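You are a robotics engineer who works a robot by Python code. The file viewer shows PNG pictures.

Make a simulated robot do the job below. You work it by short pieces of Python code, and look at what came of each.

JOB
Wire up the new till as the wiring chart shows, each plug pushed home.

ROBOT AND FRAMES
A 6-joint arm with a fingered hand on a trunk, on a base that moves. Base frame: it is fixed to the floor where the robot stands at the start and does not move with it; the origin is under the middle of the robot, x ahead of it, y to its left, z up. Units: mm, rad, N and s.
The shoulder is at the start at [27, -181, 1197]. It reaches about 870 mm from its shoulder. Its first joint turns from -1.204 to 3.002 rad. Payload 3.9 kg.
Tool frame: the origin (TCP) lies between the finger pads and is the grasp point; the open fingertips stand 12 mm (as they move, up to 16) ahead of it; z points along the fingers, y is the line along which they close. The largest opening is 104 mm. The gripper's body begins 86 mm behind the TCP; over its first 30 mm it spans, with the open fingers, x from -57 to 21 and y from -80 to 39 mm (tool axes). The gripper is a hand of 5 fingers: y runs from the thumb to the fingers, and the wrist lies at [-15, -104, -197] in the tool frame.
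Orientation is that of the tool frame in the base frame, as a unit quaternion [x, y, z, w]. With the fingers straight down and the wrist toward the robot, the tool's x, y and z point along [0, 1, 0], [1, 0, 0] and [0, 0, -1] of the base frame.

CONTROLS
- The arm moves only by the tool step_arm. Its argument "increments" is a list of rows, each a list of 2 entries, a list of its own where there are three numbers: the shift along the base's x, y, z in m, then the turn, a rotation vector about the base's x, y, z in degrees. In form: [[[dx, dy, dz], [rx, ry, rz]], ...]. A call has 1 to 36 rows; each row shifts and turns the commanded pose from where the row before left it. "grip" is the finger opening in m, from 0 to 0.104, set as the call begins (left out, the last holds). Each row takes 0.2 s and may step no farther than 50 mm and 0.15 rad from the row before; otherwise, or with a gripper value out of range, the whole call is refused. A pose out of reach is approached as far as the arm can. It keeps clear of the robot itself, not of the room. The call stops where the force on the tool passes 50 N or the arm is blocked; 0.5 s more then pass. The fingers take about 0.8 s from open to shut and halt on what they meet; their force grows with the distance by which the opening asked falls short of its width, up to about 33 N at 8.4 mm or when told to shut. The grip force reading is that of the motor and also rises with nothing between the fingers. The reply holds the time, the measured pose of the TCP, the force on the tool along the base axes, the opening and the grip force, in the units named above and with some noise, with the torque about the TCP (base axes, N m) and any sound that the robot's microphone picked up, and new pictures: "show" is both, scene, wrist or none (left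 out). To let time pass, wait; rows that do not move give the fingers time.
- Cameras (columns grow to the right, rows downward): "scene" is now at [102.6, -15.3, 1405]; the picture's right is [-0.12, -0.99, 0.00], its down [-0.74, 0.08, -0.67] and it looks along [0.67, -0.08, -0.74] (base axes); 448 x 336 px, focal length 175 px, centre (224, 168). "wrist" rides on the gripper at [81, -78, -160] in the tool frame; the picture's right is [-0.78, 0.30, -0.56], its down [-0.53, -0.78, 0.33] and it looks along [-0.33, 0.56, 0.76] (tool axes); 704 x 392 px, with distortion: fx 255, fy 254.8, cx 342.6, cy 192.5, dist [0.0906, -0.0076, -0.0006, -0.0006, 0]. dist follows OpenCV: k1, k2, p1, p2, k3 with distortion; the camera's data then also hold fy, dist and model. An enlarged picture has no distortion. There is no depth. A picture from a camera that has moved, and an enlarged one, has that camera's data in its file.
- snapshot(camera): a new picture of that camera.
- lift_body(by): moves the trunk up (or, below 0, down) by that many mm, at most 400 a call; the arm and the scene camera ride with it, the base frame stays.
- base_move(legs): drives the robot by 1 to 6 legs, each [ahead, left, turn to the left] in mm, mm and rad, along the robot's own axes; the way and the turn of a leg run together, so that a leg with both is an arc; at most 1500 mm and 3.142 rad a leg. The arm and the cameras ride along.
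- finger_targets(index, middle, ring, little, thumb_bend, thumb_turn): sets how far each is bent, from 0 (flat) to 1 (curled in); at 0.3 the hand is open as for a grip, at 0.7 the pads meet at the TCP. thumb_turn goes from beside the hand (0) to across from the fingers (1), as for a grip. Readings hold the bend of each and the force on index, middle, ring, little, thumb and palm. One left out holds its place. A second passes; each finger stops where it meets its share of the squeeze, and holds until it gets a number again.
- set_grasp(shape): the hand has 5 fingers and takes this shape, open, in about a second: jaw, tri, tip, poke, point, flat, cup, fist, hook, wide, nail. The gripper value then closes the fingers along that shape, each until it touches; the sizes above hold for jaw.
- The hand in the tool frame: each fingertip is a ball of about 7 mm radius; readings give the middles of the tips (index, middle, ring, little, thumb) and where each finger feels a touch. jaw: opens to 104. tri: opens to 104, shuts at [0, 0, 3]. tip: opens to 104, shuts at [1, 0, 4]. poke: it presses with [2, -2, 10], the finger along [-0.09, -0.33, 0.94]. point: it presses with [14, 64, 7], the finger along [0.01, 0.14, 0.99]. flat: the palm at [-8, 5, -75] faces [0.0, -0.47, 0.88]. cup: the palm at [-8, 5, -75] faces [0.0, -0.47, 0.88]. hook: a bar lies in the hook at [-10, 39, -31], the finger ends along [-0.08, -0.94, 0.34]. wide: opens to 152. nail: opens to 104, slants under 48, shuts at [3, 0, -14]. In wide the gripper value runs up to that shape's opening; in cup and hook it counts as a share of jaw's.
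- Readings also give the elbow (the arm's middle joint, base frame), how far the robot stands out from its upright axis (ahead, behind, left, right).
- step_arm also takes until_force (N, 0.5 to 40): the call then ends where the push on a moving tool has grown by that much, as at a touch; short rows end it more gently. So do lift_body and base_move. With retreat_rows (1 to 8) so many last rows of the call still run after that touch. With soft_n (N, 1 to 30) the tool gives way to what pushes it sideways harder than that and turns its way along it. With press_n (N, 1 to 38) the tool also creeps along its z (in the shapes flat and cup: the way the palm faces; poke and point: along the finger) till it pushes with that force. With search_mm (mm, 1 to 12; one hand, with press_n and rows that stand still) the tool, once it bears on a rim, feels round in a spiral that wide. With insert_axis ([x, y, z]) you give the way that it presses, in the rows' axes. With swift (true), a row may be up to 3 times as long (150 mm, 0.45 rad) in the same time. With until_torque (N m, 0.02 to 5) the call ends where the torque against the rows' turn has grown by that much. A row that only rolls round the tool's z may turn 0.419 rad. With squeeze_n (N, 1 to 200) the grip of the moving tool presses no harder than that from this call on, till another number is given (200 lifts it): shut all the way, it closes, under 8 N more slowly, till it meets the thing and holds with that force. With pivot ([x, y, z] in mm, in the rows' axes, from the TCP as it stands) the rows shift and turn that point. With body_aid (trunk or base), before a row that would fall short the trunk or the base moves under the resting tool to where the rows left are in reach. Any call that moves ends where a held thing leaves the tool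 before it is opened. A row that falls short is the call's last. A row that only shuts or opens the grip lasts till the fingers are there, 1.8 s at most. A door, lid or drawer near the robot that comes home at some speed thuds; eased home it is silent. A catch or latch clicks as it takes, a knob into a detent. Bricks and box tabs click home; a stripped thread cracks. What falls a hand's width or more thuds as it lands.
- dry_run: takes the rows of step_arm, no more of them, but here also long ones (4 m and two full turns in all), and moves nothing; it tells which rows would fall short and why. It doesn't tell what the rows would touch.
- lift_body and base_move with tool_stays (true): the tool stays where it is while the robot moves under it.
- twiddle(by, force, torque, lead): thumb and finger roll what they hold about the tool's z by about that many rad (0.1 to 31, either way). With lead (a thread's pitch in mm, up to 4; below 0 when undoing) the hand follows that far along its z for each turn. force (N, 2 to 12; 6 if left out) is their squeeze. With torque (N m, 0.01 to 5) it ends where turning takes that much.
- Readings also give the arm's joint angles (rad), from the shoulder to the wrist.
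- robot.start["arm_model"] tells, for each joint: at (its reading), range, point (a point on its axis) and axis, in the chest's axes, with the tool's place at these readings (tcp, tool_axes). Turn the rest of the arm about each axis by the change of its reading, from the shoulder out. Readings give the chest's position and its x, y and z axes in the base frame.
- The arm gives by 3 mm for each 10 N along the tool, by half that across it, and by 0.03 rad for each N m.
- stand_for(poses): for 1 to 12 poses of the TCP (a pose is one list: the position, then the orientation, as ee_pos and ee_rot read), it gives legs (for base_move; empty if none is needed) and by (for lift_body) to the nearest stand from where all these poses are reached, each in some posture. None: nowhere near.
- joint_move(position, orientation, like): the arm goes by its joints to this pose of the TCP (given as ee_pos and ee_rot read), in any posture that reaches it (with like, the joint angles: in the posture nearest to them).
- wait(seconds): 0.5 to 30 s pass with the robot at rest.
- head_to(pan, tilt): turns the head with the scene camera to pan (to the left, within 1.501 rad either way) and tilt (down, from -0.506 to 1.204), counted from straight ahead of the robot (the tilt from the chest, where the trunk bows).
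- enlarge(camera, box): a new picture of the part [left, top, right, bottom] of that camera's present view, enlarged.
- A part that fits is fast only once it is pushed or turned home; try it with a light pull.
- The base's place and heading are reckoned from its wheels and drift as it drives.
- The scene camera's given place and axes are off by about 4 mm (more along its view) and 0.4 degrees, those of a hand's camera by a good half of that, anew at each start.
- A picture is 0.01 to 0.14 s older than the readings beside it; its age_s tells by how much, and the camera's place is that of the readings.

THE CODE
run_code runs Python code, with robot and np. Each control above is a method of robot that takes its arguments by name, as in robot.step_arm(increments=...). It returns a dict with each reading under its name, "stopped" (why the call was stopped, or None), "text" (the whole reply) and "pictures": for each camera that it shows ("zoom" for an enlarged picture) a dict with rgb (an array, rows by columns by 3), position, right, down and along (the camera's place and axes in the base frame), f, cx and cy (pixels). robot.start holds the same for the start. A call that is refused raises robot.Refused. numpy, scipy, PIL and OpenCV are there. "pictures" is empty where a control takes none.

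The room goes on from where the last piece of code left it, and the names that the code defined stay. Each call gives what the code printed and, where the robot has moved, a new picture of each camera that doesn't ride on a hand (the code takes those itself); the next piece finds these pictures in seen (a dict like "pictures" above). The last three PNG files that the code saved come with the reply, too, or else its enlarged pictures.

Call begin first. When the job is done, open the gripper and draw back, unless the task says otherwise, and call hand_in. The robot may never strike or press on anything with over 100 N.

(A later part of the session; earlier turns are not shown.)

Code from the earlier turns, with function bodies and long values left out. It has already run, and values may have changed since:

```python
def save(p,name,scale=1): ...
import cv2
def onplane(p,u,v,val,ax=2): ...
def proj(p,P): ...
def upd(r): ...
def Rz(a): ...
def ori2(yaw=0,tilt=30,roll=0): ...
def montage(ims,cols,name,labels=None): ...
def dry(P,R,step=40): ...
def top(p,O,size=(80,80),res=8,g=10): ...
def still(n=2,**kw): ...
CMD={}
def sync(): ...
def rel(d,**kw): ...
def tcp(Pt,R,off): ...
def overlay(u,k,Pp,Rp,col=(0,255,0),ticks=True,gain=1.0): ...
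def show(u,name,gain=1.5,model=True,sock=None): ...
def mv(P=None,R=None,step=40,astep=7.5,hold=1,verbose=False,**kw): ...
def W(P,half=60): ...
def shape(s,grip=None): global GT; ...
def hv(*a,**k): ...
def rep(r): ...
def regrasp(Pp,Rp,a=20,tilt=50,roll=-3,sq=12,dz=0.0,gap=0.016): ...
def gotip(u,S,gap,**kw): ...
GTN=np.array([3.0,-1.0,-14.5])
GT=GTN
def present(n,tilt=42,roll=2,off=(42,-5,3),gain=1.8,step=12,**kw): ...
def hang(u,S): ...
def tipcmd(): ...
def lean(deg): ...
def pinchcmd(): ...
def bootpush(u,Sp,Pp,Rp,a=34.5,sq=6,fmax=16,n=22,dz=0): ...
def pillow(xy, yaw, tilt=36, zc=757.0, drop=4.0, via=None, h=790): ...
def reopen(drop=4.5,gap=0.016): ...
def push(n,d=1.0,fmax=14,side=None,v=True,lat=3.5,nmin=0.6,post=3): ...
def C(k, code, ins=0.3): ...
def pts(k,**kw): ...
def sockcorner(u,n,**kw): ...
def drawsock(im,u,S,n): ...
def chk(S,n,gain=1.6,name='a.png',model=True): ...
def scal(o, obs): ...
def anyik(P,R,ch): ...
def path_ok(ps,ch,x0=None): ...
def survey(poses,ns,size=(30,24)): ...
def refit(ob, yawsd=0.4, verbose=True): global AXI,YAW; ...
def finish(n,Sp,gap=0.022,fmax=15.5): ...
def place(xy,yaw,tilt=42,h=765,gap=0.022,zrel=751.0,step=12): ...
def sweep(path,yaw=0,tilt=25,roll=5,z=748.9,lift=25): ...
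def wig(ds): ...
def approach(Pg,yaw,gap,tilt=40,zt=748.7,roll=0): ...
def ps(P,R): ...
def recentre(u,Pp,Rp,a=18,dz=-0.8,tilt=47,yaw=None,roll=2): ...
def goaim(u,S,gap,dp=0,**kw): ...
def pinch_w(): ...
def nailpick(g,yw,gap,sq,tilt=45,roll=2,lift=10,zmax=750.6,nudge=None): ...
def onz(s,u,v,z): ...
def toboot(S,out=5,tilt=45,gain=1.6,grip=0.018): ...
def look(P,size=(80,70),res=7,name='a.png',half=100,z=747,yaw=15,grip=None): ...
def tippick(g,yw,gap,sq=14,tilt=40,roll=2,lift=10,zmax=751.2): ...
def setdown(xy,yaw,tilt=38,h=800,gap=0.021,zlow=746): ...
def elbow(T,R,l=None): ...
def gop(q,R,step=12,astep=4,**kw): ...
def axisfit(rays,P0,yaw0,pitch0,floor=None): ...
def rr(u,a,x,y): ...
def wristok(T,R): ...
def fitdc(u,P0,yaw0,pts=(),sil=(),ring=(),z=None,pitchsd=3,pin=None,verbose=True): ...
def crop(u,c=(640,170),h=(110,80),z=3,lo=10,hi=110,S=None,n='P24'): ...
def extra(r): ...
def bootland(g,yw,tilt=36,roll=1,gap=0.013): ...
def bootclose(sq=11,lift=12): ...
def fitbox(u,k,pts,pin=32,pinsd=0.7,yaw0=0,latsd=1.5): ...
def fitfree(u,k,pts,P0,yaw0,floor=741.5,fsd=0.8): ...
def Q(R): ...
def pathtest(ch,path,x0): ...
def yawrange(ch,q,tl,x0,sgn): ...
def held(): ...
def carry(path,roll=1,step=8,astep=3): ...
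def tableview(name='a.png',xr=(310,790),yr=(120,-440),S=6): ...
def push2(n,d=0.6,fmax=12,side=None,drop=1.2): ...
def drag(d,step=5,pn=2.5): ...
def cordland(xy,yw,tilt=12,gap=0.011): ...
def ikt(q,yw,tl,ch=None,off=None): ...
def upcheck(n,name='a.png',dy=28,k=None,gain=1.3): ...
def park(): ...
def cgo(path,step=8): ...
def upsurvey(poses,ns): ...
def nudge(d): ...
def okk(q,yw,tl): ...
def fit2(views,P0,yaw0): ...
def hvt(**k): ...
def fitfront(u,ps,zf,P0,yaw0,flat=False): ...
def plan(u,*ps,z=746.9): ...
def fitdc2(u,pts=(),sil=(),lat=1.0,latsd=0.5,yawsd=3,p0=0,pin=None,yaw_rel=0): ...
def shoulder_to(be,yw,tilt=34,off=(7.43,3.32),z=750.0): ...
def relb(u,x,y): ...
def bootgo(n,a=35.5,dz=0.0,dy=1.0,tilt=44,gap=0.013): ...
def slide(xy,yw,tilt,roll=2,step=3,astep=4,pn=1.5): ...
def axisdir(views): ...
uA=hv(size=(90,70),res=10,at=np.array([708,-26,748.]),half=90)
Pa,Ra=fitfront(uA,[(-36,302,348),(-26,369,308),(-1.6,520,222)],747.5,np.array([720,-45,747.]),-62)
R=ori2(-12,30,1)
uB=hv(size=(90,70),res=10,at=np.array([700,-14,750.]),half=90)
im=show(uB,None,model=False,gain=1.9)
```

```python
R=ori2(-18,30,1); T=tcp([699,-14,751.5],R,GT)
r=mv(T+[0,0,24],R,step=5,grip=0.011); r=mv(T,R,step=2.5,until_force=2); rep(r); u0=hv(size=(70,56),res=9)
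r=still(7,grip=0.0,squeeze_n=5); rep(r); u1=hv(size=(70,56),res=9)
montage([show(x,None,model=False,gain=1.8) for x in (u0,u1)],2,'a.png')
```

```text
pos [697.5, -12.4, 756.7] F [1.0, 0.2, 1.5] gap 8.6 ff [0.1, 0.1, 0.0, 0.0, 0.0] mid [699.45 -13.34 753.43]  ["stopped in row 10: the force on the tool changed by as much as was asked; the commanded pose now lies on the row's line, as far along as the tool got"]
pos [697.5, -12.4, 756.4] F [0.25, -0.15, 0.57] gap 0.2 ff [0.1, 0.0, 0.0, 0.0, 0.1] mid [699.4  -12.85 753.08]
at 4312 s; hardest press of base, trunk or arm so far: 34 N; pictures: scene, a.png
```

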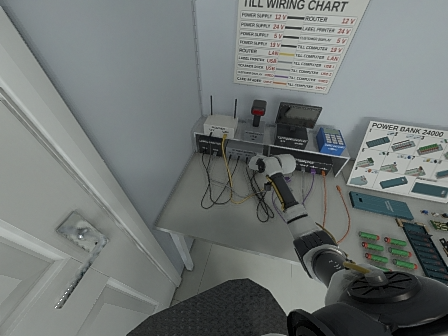

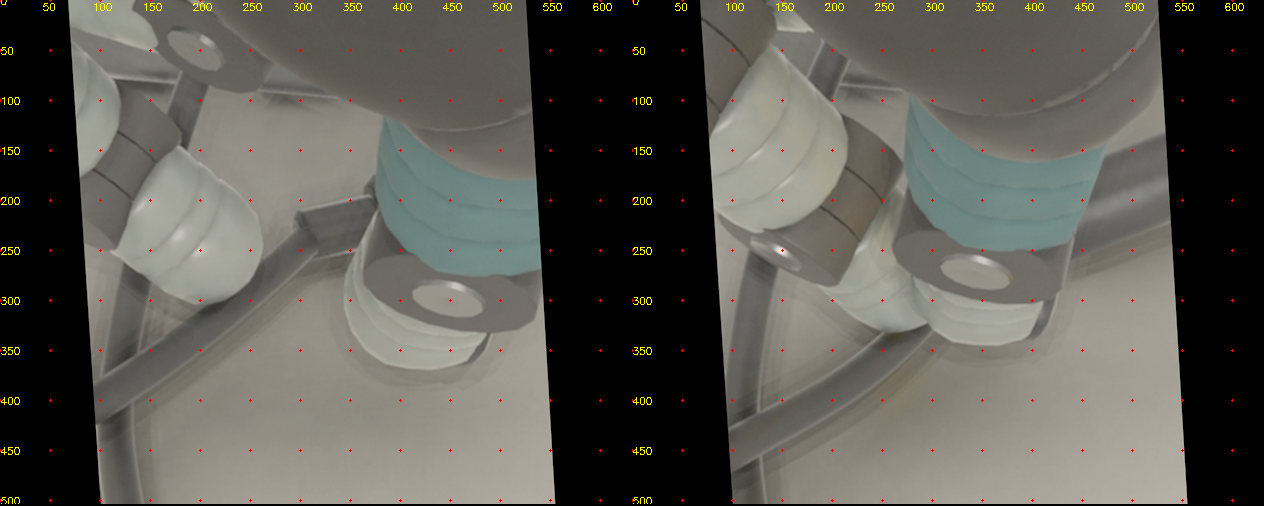

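```python
r=still(4,press_n=2.5,insert_axis=[0,0,-1]); sync(); rep(r)
slide([685,-30],-22,30,1,pn=2.5); u0=hv(size=(80,70),res=8)
slide([668,-40],-25,30,1,pn=2.5); u1=hv(size=(80,70),res=8)
montage([show(x,None,model=False,gain=1.8) for x in (u0,u1)],2,'a.png')
```

```text
pos [697.1, -14.8, 753.6] F [0.09, 0.08, 0.69] gap 0.2 ff [0.0, 0.0, 0.0, 0.1, 0.0] mid [699.01 -15.25 750.29]  
pos [685.0, -28.0, 753.3] F [0.8, 0.9, 2.9] gap 0.2 ff [0.0, 0.0, 0.0, 0.0, 0.1] mid [687.41 -28.72 748.8 ]  
None
pos [665.9, -38.6, 752.2] F [1.1, 1.5, 3.5] gap 0.2 ff [0.0, 0.0, 0.1, 0.1, 0.0] mid [668.26 -39.45 747.7 ]  
None
at 4322 s; hardest press of base, trunk or arm so far: 34 N; pictures: scene, a.png
```

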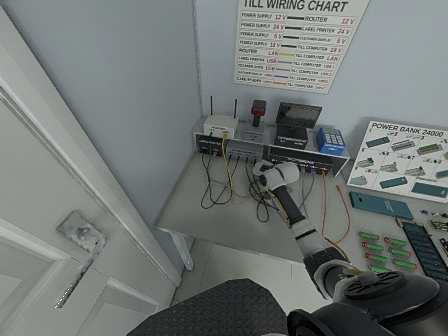

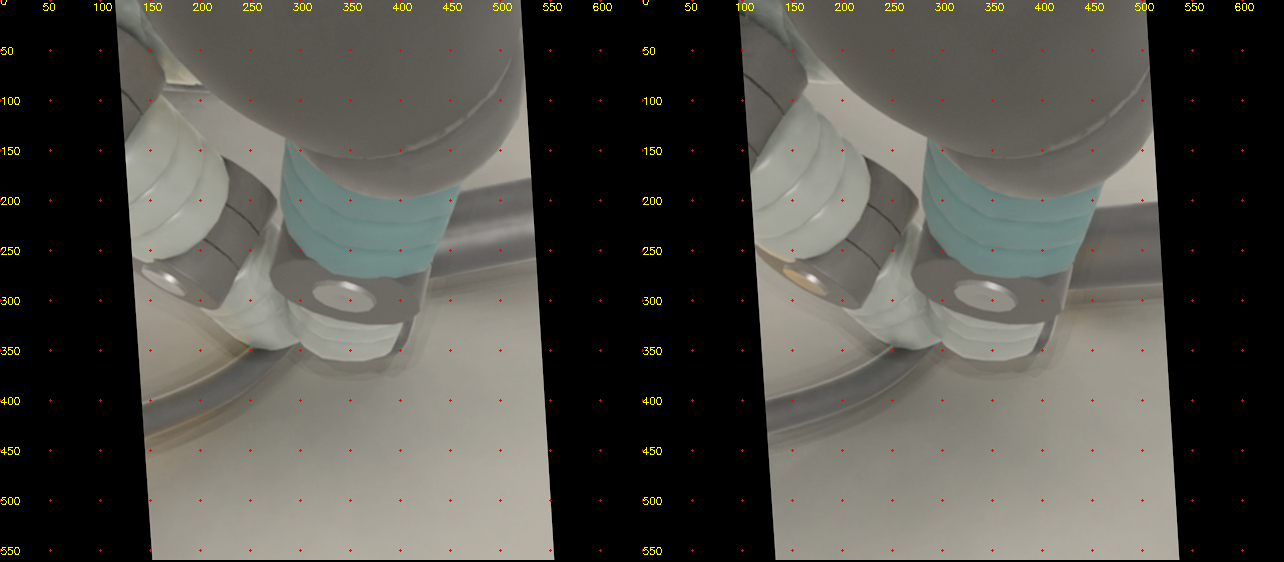

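```python
slide([670,-27],-35,30,1,pn=2.5)
r=rel([0,0,14],step=1.5); r=rel([0,0,25],step=8,grip=0.018)
R=ori2(-60,30,1); mv(tcp([680,-22,790],R,GT),R,step=8,astep=5)
uA=hv(size=(90,70),res=10,at=np.array([690,-45,748.]),half=90); show(uA,'a.png',model=False,gain=1.9)
```

```text
pos [669.2, -25.4, 754.5] F [-1.5, -0.7, 2.6] gap 0.2 ff [0.0, 0.1, 0.0, 0.1, 0.1] mid [670.86 -26.06 750.95]  
None
at 4332 s; hardest press of base, trunk or arm so far: 34 N; pictures: scene, a.png
```

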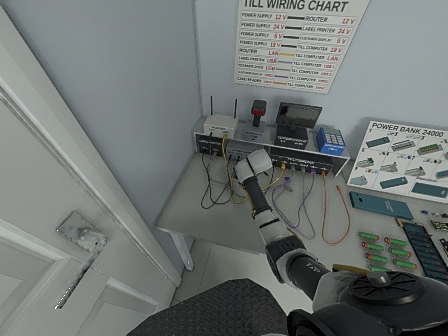

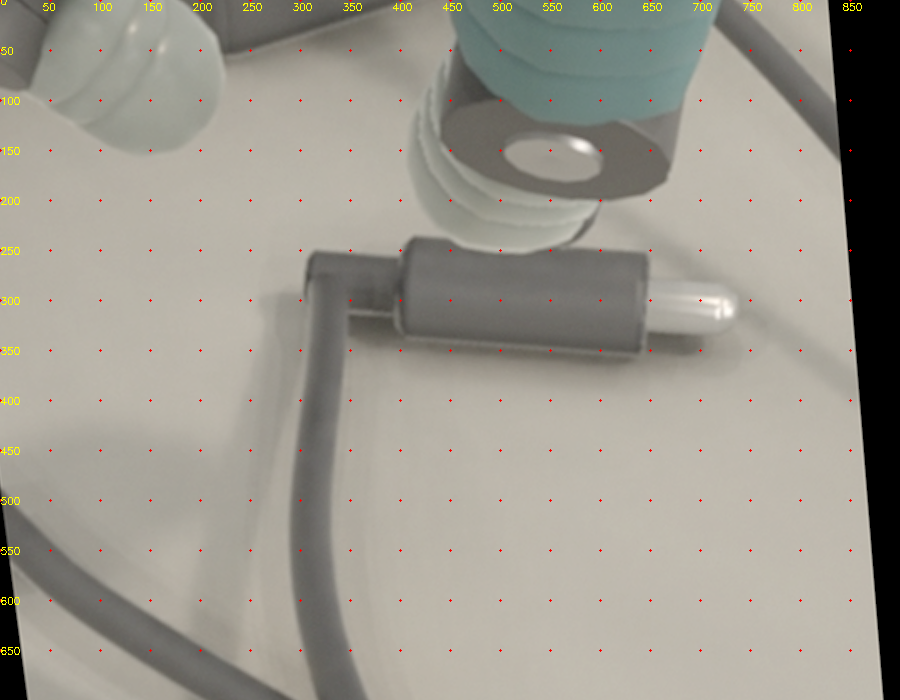

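```python
X=plan(uA,(310,283),(398,288),(646,305)); yw=np.degrees(np.arctan2(*(X[2]-X[0])[1::-1])); g=X[1]+(X[2]-X[1])/np.linalg.norm(X[2]-X[1])*6+Rz(yw)@[0,1.0,0]; print(g)
R=ori2(yw+8,29,1); T=tcp([g[0],g[1],749.5],R,GT); print(dry(T+[0,0,35],R),elbow(T,R),wristok(T,R))
r=mv(T+[0,0,35],R,step=8,astep=6,grip=0.018); r=mv(T+[0,0,18],R,step=5); rep(r)
uB=hv(size=(70,56),res=10,at=g); show(uB,'a.png',model=False,gain=1.9)
```

```text
[[709.3, -41.1, 746.9], [703.1, -48.0, 746.9], [685.4, -66.8, 746.9]] yaw -133.0 len 35.2
[699.74 -53.06 746.9 ]
every row is in reach (-1, 0) (np.True_, array([660.,  77., 930.]), 106)
pos [699.5, -51.3, 774.2] F [-0.1, 0.5, -0.2] T [-0.02, -0.03, -0.04] gap 19.5 ff [0.0, 0.0, 0.1, 0.1, 0.1, 0.0] | out of reach, approached as far as the arm can: row 4 (row 4: the arm is stretched; short by 5.0 mm and 0.0 rad) ; joints allow a turn about the tool's z of: [0.0, -1.396] ; hardest press of base, trunk or arm so far: 34 N
pos [699.5, -51.3, 774.2] F [-0.1, 0.5, -0.2] gap 19.5 ff [0.0, 0.0, 0.1, 0.1, 0.1] mid [698.36 -52.58 771.02]  ['out of reach, approached as far as the arm can: row 4 (row 4: the arm is stretched; short by 5.0 mm and 0.0 rad)']
at 4337 s; hardest press of base, trunk or arm so far: 34 N; pictures: scene, a.png
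```

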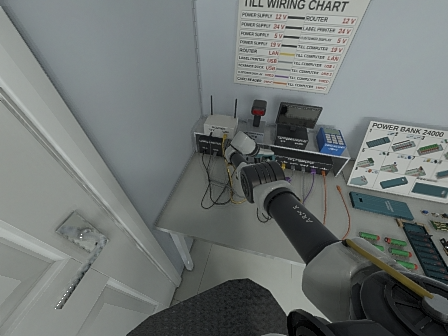

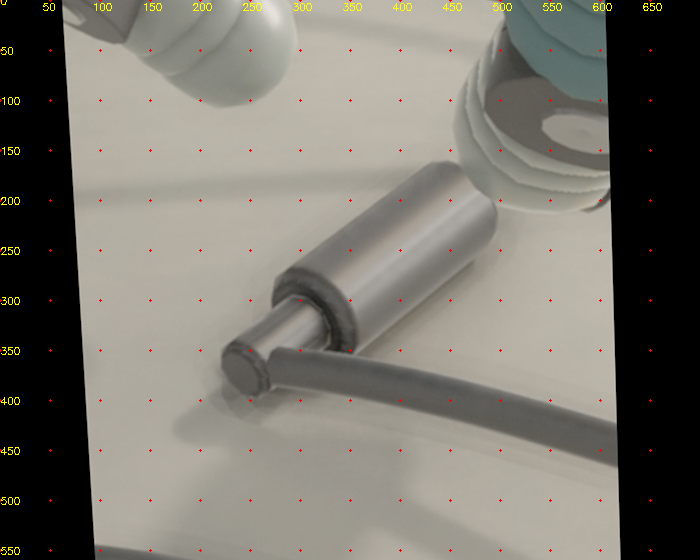

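```python
X=plan(uB,(246,370),(315,312),(457,205)); yw=np.degrees(np.arctan2(*(X[2]-X[0])[1::-1])); g=X[1]+(X[2]-X[1])/np.linalg.norm(X[2]-X[1])*6.5+Rz(yw)@[0,1.0,0]; print(g)
for y_,t_ in ((-125,20),(-120,20),(-125,14),(-120,14),(-115,20),(-125,8)):
    R=ori2(y_,t_,1); T=tcp([g[0],g[1],746],R,GT); print(y_,t_,dry(T,R)[:50],elbow(T,R),wristok(T,R))
```

```text
[[711.0, -39.9, 746.9], [703.7, -48.1, 746.9], [687.2, -64.8, 746.9]] yaw -133.8 len 34.4
[699.81 -53.45 746.9 ]
-125 20 every row is in reach (0.5, 996) (np.True_, array([643.,  52., 938.]), 122)
-120 20 every row is in reach (0.62, 979) (np.True_, array([634.,  47., 938.]), 131)
-125 14 every row is in reach (0.71, 970) (np.True_, array([631.,  35., 942.]), 134)
-120 14 every row is in reach (0.8, 960) (np.True_, array([624.,  29., 942.]), 141)
-115 20 every row is in reach (0.72, 966) (np.True_, array([626.,  41., 938.]), 139)
-125 8 every row is in reach (0.87, 952) (np.True_, array([619.,  18., 945.]), 145)
at 4337 s; hardest press of base, trunk or arm so far: 34 N; pictures: scene
```

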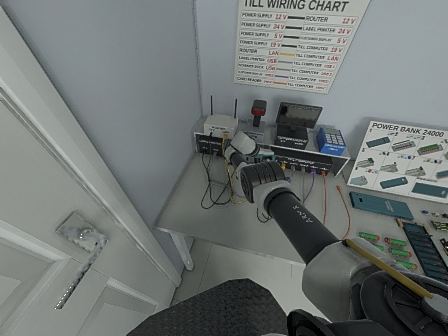

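```python
R=ori2(-126,14,1); T=tcp([g[0],g[1],749.5],R,GT)
r=mv(T+[0,0,20],R,step=5,astep=3,grip=0.018); r=mv(T+[0,0,20],R)
r=mv(T+[0,0,-4],R,step=2.5,until_force=2); rep(r); u0=hv(size=(60,44),res=10); ims=[u0]
if pinch_w()[2]<753:
    r=still(3,press_n=2.5,insert_axis=[0,0,-1]); rep(r)
    r=still(7,grip=0.0,squeeze_n=8,press_n=2,insert_axis=[0,0,-1]); rep(r); ims.append(hv(size=(60,44),res=10)); sync()
    if held():
        slide([697,-48],-85,14,1); ims.append(hv(size=(60,44),res=10))
montage([show(x,None,model=False,gain=1.8) for x in ims],3,'a.png')
```

```text
pos [700.9, -54.4, 753.2] F [0.6, -0.4, 0.9] gap 20.0 ff [0.0, 0.1, 0.1, 0.0, 1.0] mid [700.26 -54.94 749.69] touch: [-, -, -, -, [3.0, -19.9, 12.9]] ["stopped in row 10: the force on the tool changed by as much as was asked; the commanded pose now lies on the row's line, as far along as the tool got"]
pos [701.6, -54.4, 752.8] F [-0.55, 0.25, 2.44] gap 19.7 ff [0.0, 0.0, 0.0, 0.0, 1.4] mid [700.64 -55.3  749.2 ] touch: [-, -, -, -, [3.7, -19.6, 12.5]] 
pos [701.4, -53.2, 752.7] F [-0.32, -0.75, 2.42] gap 7.5 ff [6.3, 0.0, 0.0, 0.0, 5.8] mid [700.57 -52.45 749.62] touch: [[2.9, 3.6, 4.7], -, -, -, [0.4, -6.2, 5.3]] 
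pos [695.8, -48.5, 753.5] F [-0.5, -0.6, 0.2] gap 7.3 ff [5.9, 0.0, 0.0, 0.0, 5.7] mid [694.71 -48.49 750.41] touch: [[2.7, 3.8, 5.0], -, -, -, [0.3, -5.0, 4.7]] 
None
at 4350 s; hardest press of base, trunk or arm so far: 34 N; pictures: scene, a.png
```

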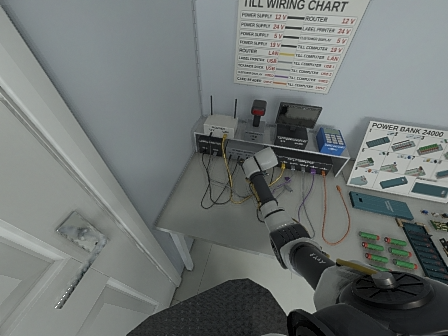

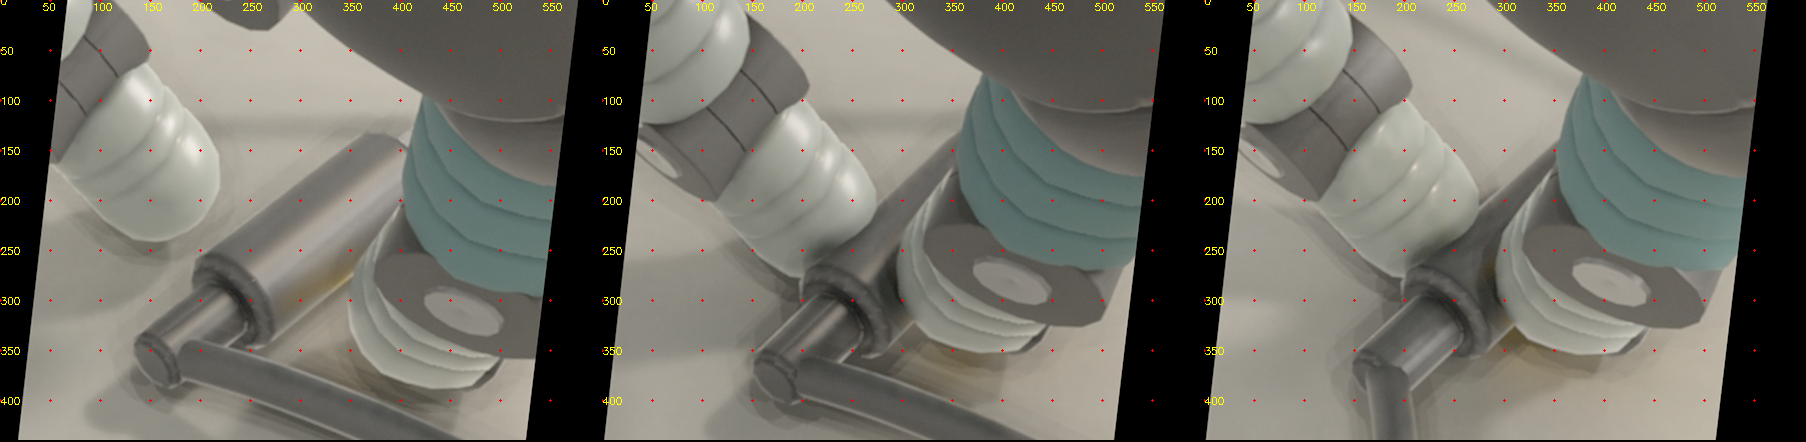

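```python
slide([697,-45],-60,14,1); slide([697,-44],-42,14,1); u0=hv(size=(60,44),res=10)
r=still(6,grip=0.014); sync(); u1=hv(size=(60,44),res=10); rep(r)
R=ori2(-46,30,1); G=pinchcmd(); r=mv(tcp(G+[0,0,1.5],R,GT),R,step=2,astep=3); u2=hv(size=(60,44),res=14); rep(r)
montage([show(x,None,model=False,gain=1.8) for x in (u0,u1)],2,'b.png'); show(u2,'a.png',model=False,gain=1.8)
```

```text
pos [697.5, -43.3, 753.1] F [0.0, -0.1, 1.1] gap 7.2 ff [6.1, 0.0, 0.0, 0.1, 6.3] mid [696.19 -43.48 750.54] touch: [[2.2, 4.4, 5.4], -, -, -, [1.4, -4.9, 5.7]] 
None
pos [697.6, -43.4, 753.5] F [-1.1, -0.3, 1.7] gap 7.0 ff [5.7, 0.0, 0.0, 0.0, 6.2] mid [696.43 -43.94 750.93] touch: [[1.6, 3.6, 4.7], -, -, -, [0.8, -5.5, 5.0]] 
None
pos [697.1, -43.1, 753.1] F [-0.32, 0.15, 0.08] gap 15.2 ff [0.0, 0.0, 0.0, 0.0, 0.0] mid [697.28 -43.4  749.92]  
pos [695.8, -44.4, 754.5] F [-0.5, -1.1, 0.1] gap 15.2 ff [0.0, 0.0, 0.0, 0.1, 0.0] mid [696.75 -45.17 751.62]
at 4358 s; hardest press of base, trunk or arm so far: 34 N; pictures: scene, b.png, a.png
```

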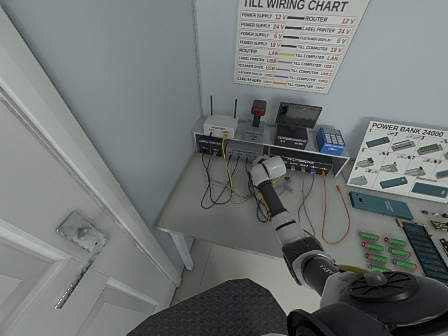

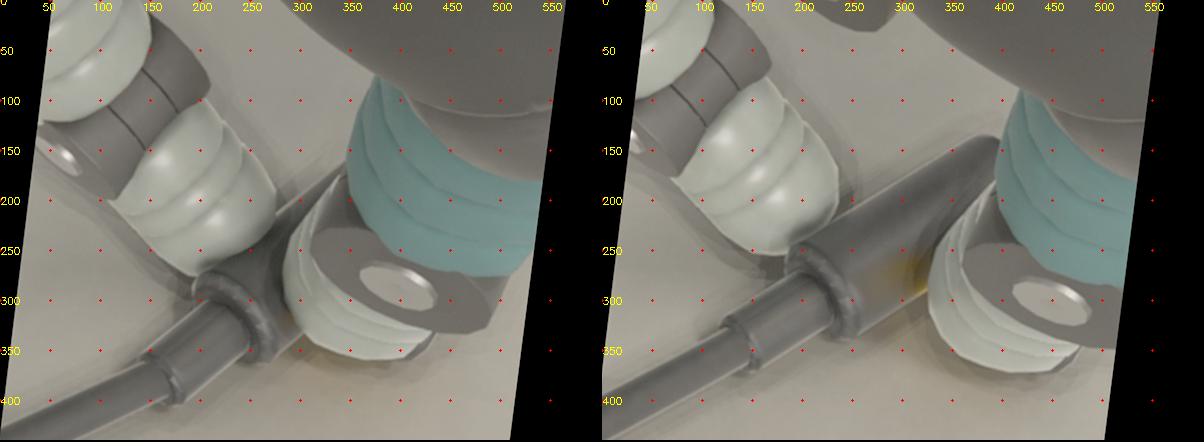

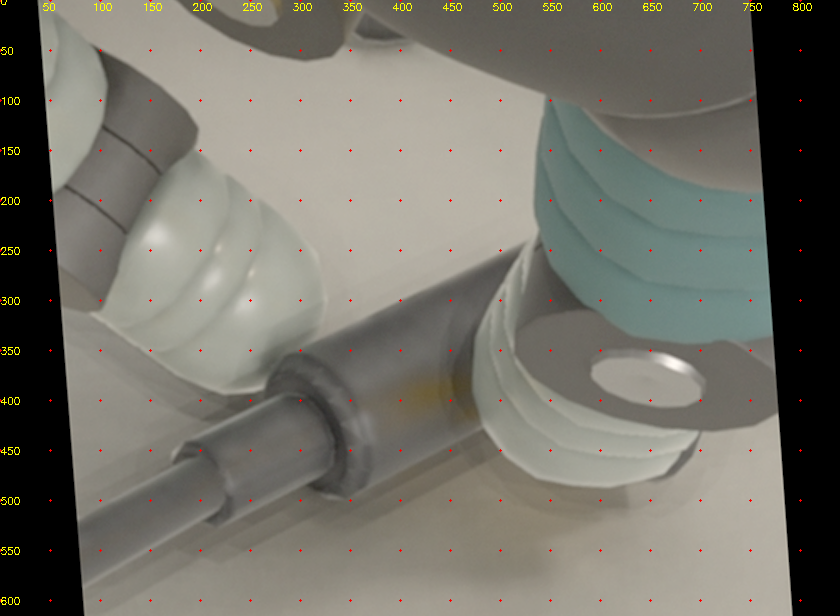

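```python
r=rel([0,0,20],step=3); uA=hv(size=(70,56),res=12,at=np.array([697,-45,748.])); show(uA,'a.png',model=False,gain=1.9)
```

```text
at 4361 s; hardest press of base, trunk or arm so far: 34 N; pictures: scene, a.png
```

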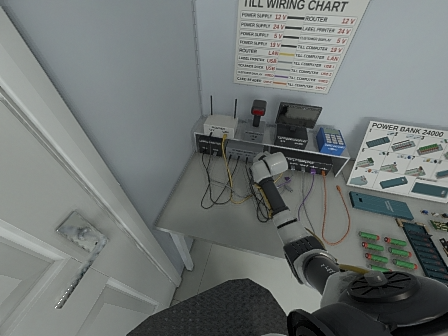

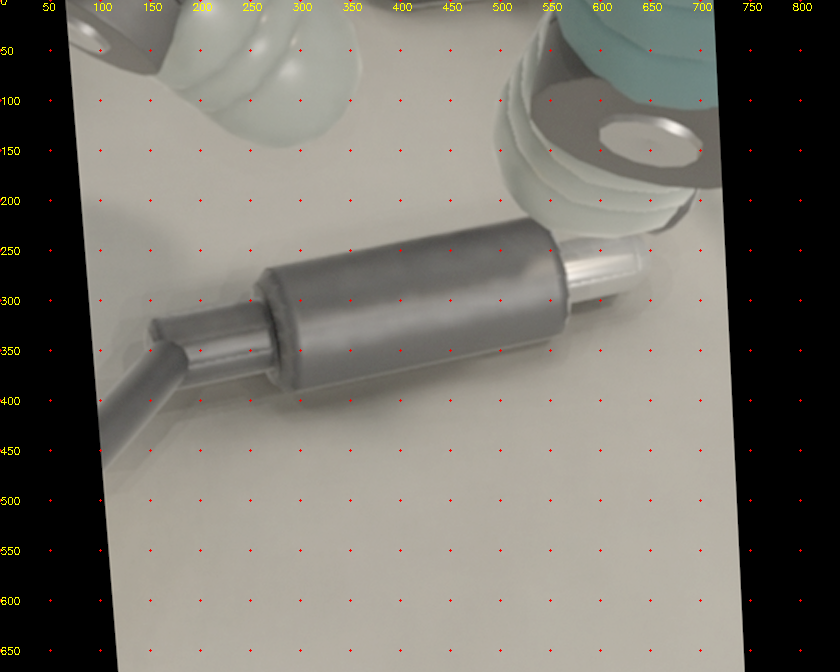

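```python
X=plan(uA,(163,353),(278,329),(549,278)); yw=np.degrees(np.arctan2(*(X[2]-X[0])[1::-1])); g=X[0]+Rz(yw)@[7.4,3.3,0]; print(yw,g)
for nm,o in (('thumb knuckle',(3,-40)),('index DIP',(-4,35)),('index PIP',(-20,43)),('mid kn',(8,30)),('ring kn',(20,30)),('little kn',(37,30))): print(nm,(g+Rz(yw)@[o[0],o[1],0]).round())
R=ori2(yw,34,1); T=tcp([g[0],g[1],749],R,GTN); print(dry(T+[0,0,40],R),elbow(T,R),wristok(T,R))
print([ (k,v) for k,v in robot.start['arm_model'].items()][:1] if isinstance(robot.start['arm_model'],dict) else '')
```

```text
[[702.7, -24.4, 746.9], [703.0, -34.4, 746.9], [703.0, -58.8, 746.9]] yaw -89.5 len 34.4
-89.50709308011156 [706.06 -31.76 746.9 ]
thumb knuckle [666. -35. 747.]
index DIP [741. -27. 747.]
index PIP [749. -11. 747.]
mid kn [736. -40. 747.]
ring kn [736. -52. 747.]
little kn [736. -69. 747.]
every row is in reach (0.76, 946) (np.True_, array([600.,  54., 909.]), 166)
[('at', [0.93061, 1.97746, 0.0, 1.91253, 2.02231, -1.64846, 0.31189])]
at 4361 s; hardest press of base, trunk or arm so far: 34 N; pictures: scene
```

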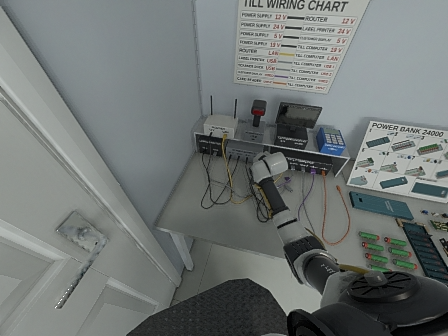

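```python
mv(tcp([680,-35,825],CMD['R'],GT),step=12); R=ori2(10,20,1); mv(tcp([680,60,850],R,GT),R,step=20,astep=7); shape('nail',0.03)
pw=look([650,60],size=(190,170),res=4.5,yaw=10,half=170)
for q,y_,t_ in (([645,77,749],48,34),([645,77,749],40,34),([650,70,749],35,34),([650,70,749],45,25)):
    R=ori2(y_,t_,1); T=tcp(q,R,GT); print(q,y_,t_,dry(T,R)[:50],elbow(T,R),wristok(T,R))
```

```text
[645, 77, 749] 48 34 every row is in reach (0.76, 990) (np.True_, array([665., -59., 909.]), 97)
[645, 77, 749] 40 34 every row is in reach (0.98, 963) (np.True_, array([646., -60., 909.]), 116)
[650, 70, 749] 35 34 every row is in reach (1.04, 956) (np.True_, array([639., -67., 909.]), 123)
[650, 70, 749] 45 25 every row is in reach (0.48, 1031) (np.True_, array([682., -48., 920.]), 81)
at 4369 s; hardest press of base, trunk or arm so far: 34 N; pictures: scene, a.png
```

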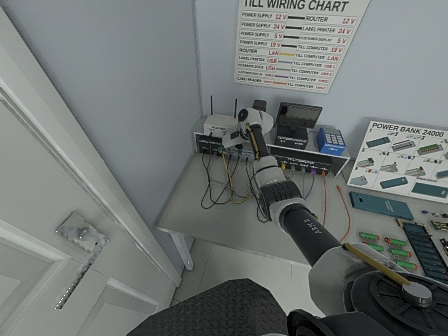

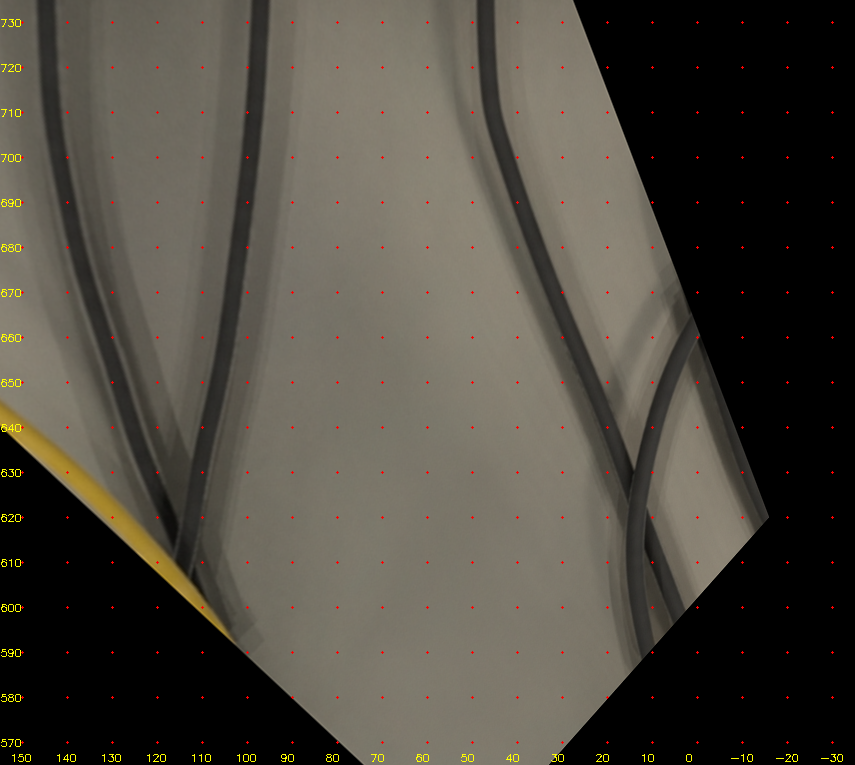

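```python
park(); sb=tableview('b.png',xr=(320,790),yr=(330,-440),S=5)
im=top(sb,[545,-50,745],size=(780,480),res=2.2,g=50); save(dict(rgb=np.clip(255*(im/255.)**(1/1.4),0,255)),'a.png')
```

```text
at 4375 s; hardest press of base, trunk or arm so far: 34 N; pictures: scene, b.png, a.png
```

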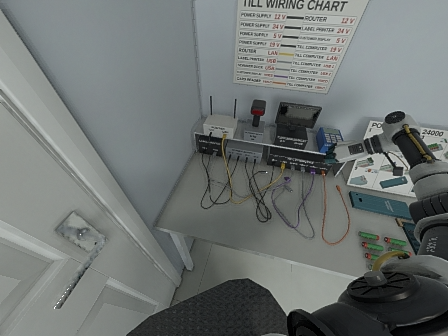

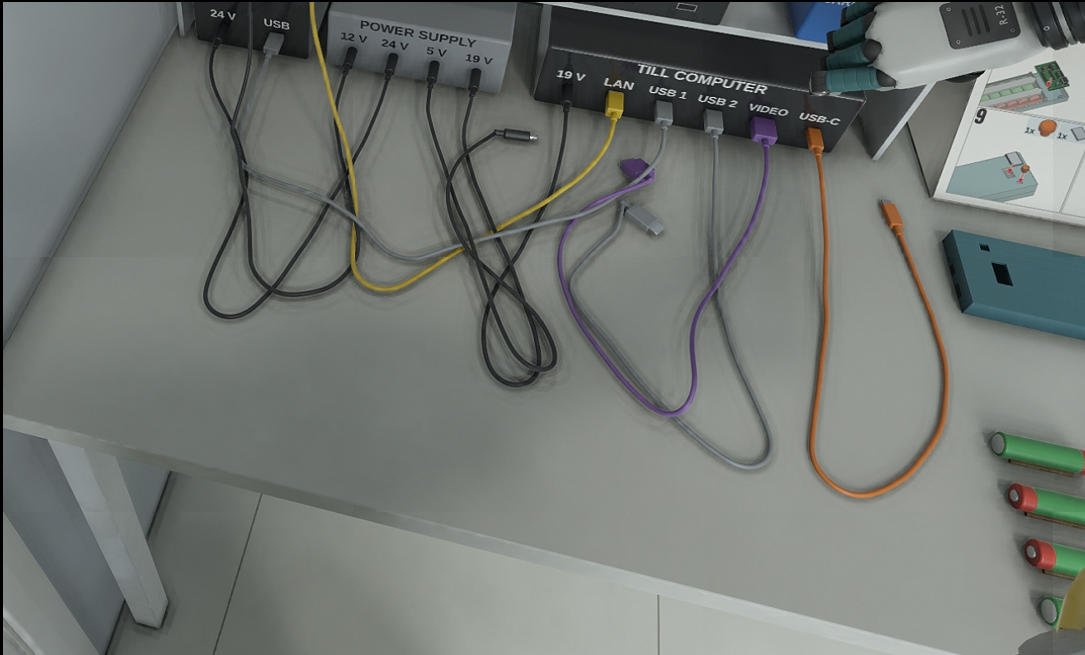

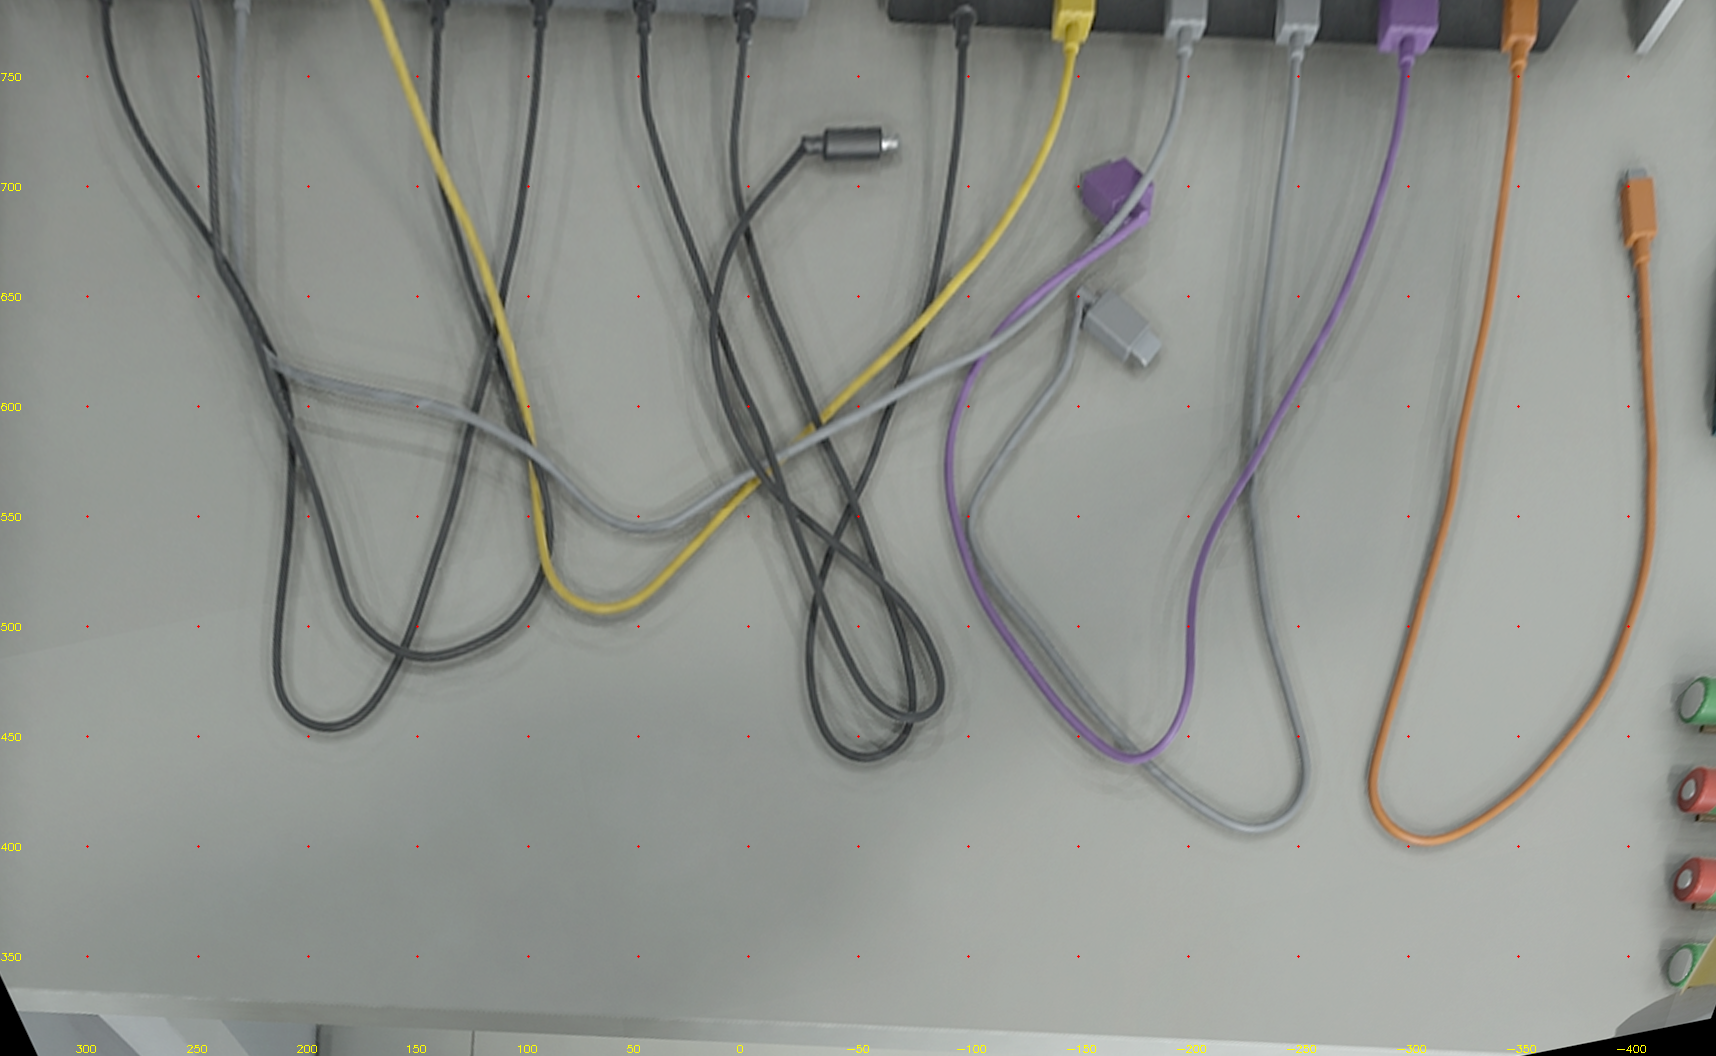

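```python
shape('tip',0.012)
for q in ([470,-88,749],[410,-95,749]):
    for yw in (-60,-30,0,30,60):
        print(q,yw,[ikt(q,yw,tl) for tl in (-10,5,20)])
```

```text
[470, -88, 749] -60 ['e0 m0.11 j3=2.08 el[395, -250, 1248]', 'e35 m0.00 j3=2.14 el[422, -149, 1256]', 'e96 m0.00 j3=2.19 el[423, -120, 1260]']
[470, -88, 749] -30 ['e0 m0.16 j3=1.99 el[367, -303, 1229]', 'e0 m0.14 j3=2.08 el[393, -252, 1253]', 'e0 m0.01 j3=2.18 el[418, -181, 1249]']
[470, -88, 749] 0 ['e0 m0.74 j3=1.78 el[246, -341, 1004]', 'e0 m0.53 j3=1.99 el[234, -381, 1054]', 'e0 m0.18 j3=2.10 el[371, -297, 1236]']
[470, -88, 749] 30 ['e0 m0.21 j3=1.59 el[271, -268, 956]', 'e0 m0.62 j3=1.79 el[248, -333, 996]', 'e0 m0.59 j3=1.93 el[243, -382, 1065]']
[470, -88, 749] 60 ['e63 m0.00 j3=1.48 el[289, -194, 934]', 'e0 m0.09 j3=1.63 el[269, -264, 952]', 'e0 m0.44 j3=1.71 el[254, -325, 991]']
[410, -95, 749] -60 ['e19 m0.00 j3=2.20 el[346, -331, 1220]', 'e51 m0.00 j3=2.31 el[422, -151, 1254]', 'e133 m0.00 j3=2.36 el[423, -120, 1260]']
[410, -95, 749] -30 ['e11 m0.00 j3=2.02 el[340, -337, 1221]', 'e15 m0.00 j3=2.19 el[352, -323, 1229]', 'e109 m0.00 j3=2.28 el[278, -389, 1154]']
[410, -95, 749] 0 ['e0 m0.52 j3=1.99 el[244, -388, 1080]', 'e0 m0.20 j3=2.07 el[349, -327, 1230]', 'e55 m0.00 j3=2.12 el[324, -355, 1205]']
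[410, -95, 749] 30 ['e0 m0.41 j3=1.85 el[239, -327, 983]', 'e0 m0.50 j3=2.01 el[241, -383, 1066]', 'e0 m0.38 j3=2.04 el[322, -357, 1205]']
[410, -95, 749] 60 ['e35 m0.00 j3=1.77 el[247, -249, 930]', 'e0 m0.28 j3=1.89 el[238, -323, 978]', 'e0 m0.58 j3=1.94 el[241, -377, 1052]']
at 4379 s; hardest press of base, trunk or arm so far: 34 N; pictures: scene
```

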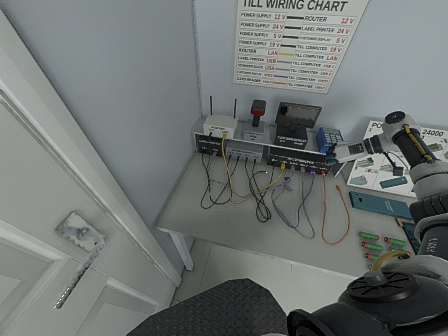

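```python
R=ori2(20,10,0); T=tcp([600,-120,880],R,GT); print(dry(T,R)); mv(T,R,step=30)
R=ori2(20,-3,0); T=tcp([490,-40,830],R,GT); print(dry(T,R),elbow(T,R)); r=mv(T,R,step=20); print(r['elbow'])
upd(robot.wait(seconds=0.5)); pA=W([470,-70,747],130); imA=top(pA,[470,-70,747],(130,130),6)
T=tcp([465,-60,800],R,GT); print(dry(T,R),elbow(T,R)); r=mv(T,R,step=20); upd(robot.wait(seconds=0.5)); pB=W([470,-70,747],130); imB=top(pB,[470,-70,747],(130,130),6)
g15=lambda im: np.clip(255*(im/255.)**(1/1.6),0,255).astype(np.uint8)
montage([g15(imA),g15(imB)],2,'a.png'); print(pA['position'],pB['position'])
```

```text
every row is in reach
every row is in reach (1.86, 985)
[280.3, -292.8, 983.7]
every row is in reach (1.91, 1001)
[ 449.94 -138.31  997.66] [ 424.19 -158.31  968.13]
at 4386 s; hardest press of base, trunk or arm so far: 34 N; pictures: scene, a.png
```

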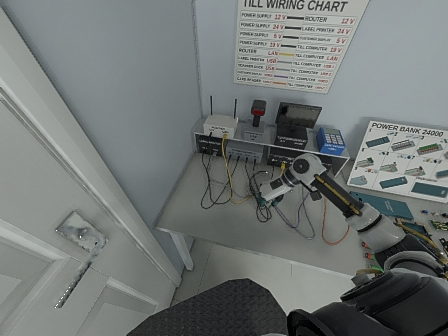

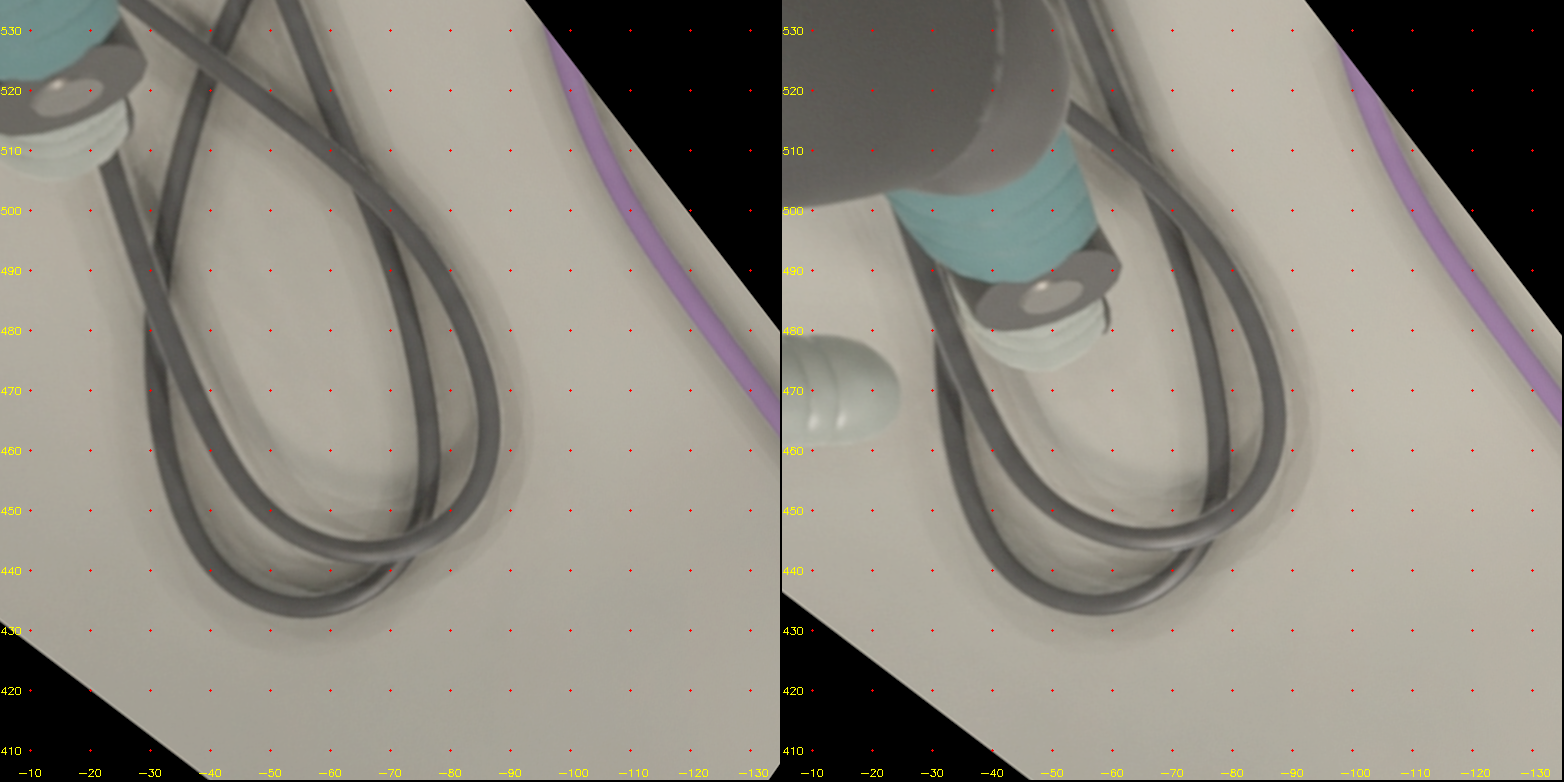

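```python
R=ori2(8,-3,0); T=tcp([468,-88.5,751],R,GT); print(dry(T,R),elbow(T,R))
r=mv(T+[0,0,25],R,step=10,grip=0.009); r=mv(T+[0,0,25],R); r=mv(T,R,step=2.5,until_force=2); rep(r); u0=hv(size=(70,56),res=9)
r=still(7,grip=0.0,squeeze_n=5); rep(r); u1=hv(size=(70,56),res=9)
montage([show(x,None,model=False,gain=1.8) for x in (u0,u1)],2,'a.png')
```

```text
every row is in reach (1.85, 1010)
pos [467.3, -89.2, 754.1] F [0.7, -0.6, 1.1] gap 10.8 ff [0.0, 0.1, 0.0, 0.0, 0.1] mid [467.06 -90.19 750.71]  
pos [467.8, -88.3, 755.6] F [0.02, -0.06, 0.16] gap 0.1 ff [0.0, 0.1, 0.0, 0.0, 0.0] mid [466.99 -89.16 752.24]
at 4395 s; hardest press of base, trunk or arm so far: 34 N; pictures: scene, a.png
```

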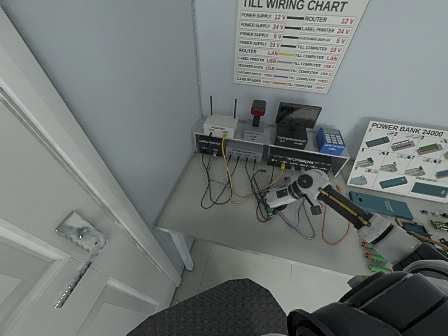

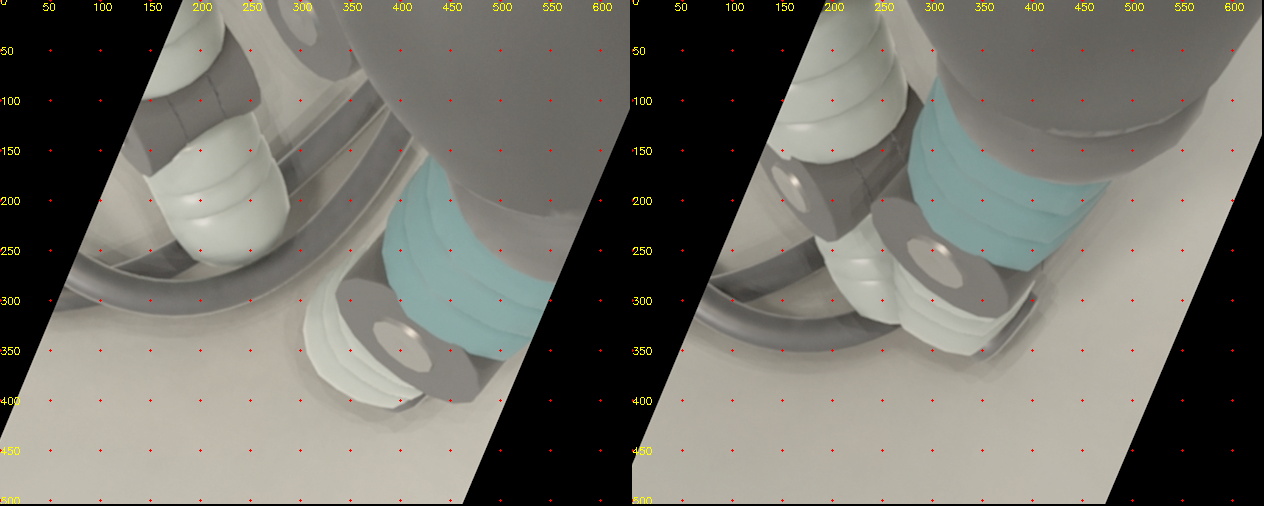

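```python
r=still(4,press_n=2.5,insert_axis=[0,0,-1]); sync(); rep(r)
slide([450,-105],18,-3,0,pn=2.5); u0=hv(size=(90,80),res=7)
slide([432,-118],30,-3,0,pn=2.5); u1=hv(size=(90,80),res=7)
montage([show(x,None,model=False,gain=1.8) for x in (u0,u1)],2,'a.png'); tableview('b.png',xr=(380,790),yr=(120,-300))
```

```text
pos [468.1, -87.9, 752.7] F [-0.73, -0.21, 1.4] gap 0.1 ff [0.1, 0.0, 0.1, 0.0, 0.0] mid [467.36 -89.06 748.94]  
pos [450.7, -103.2, 752.5] F [1.9, 0.6, 3.7] gap 0.1 ff [0.0, 0.0, 0.1, 0.0, 0.0] mid [ 450.11 -103.4   748.28]  
None
pos [435.3, -115.5, 754.0] F [8.6, 4.0, 1.7] gap 0.1 ff [0.0, 0.0, 0.1, 0.1, 0.0] mid [ 434.94 -116.06  750.07]  
None
at 4402 s; hardest press of base, trunk or arm so far: 34 N; pictures: scene, a.png, b.png
```

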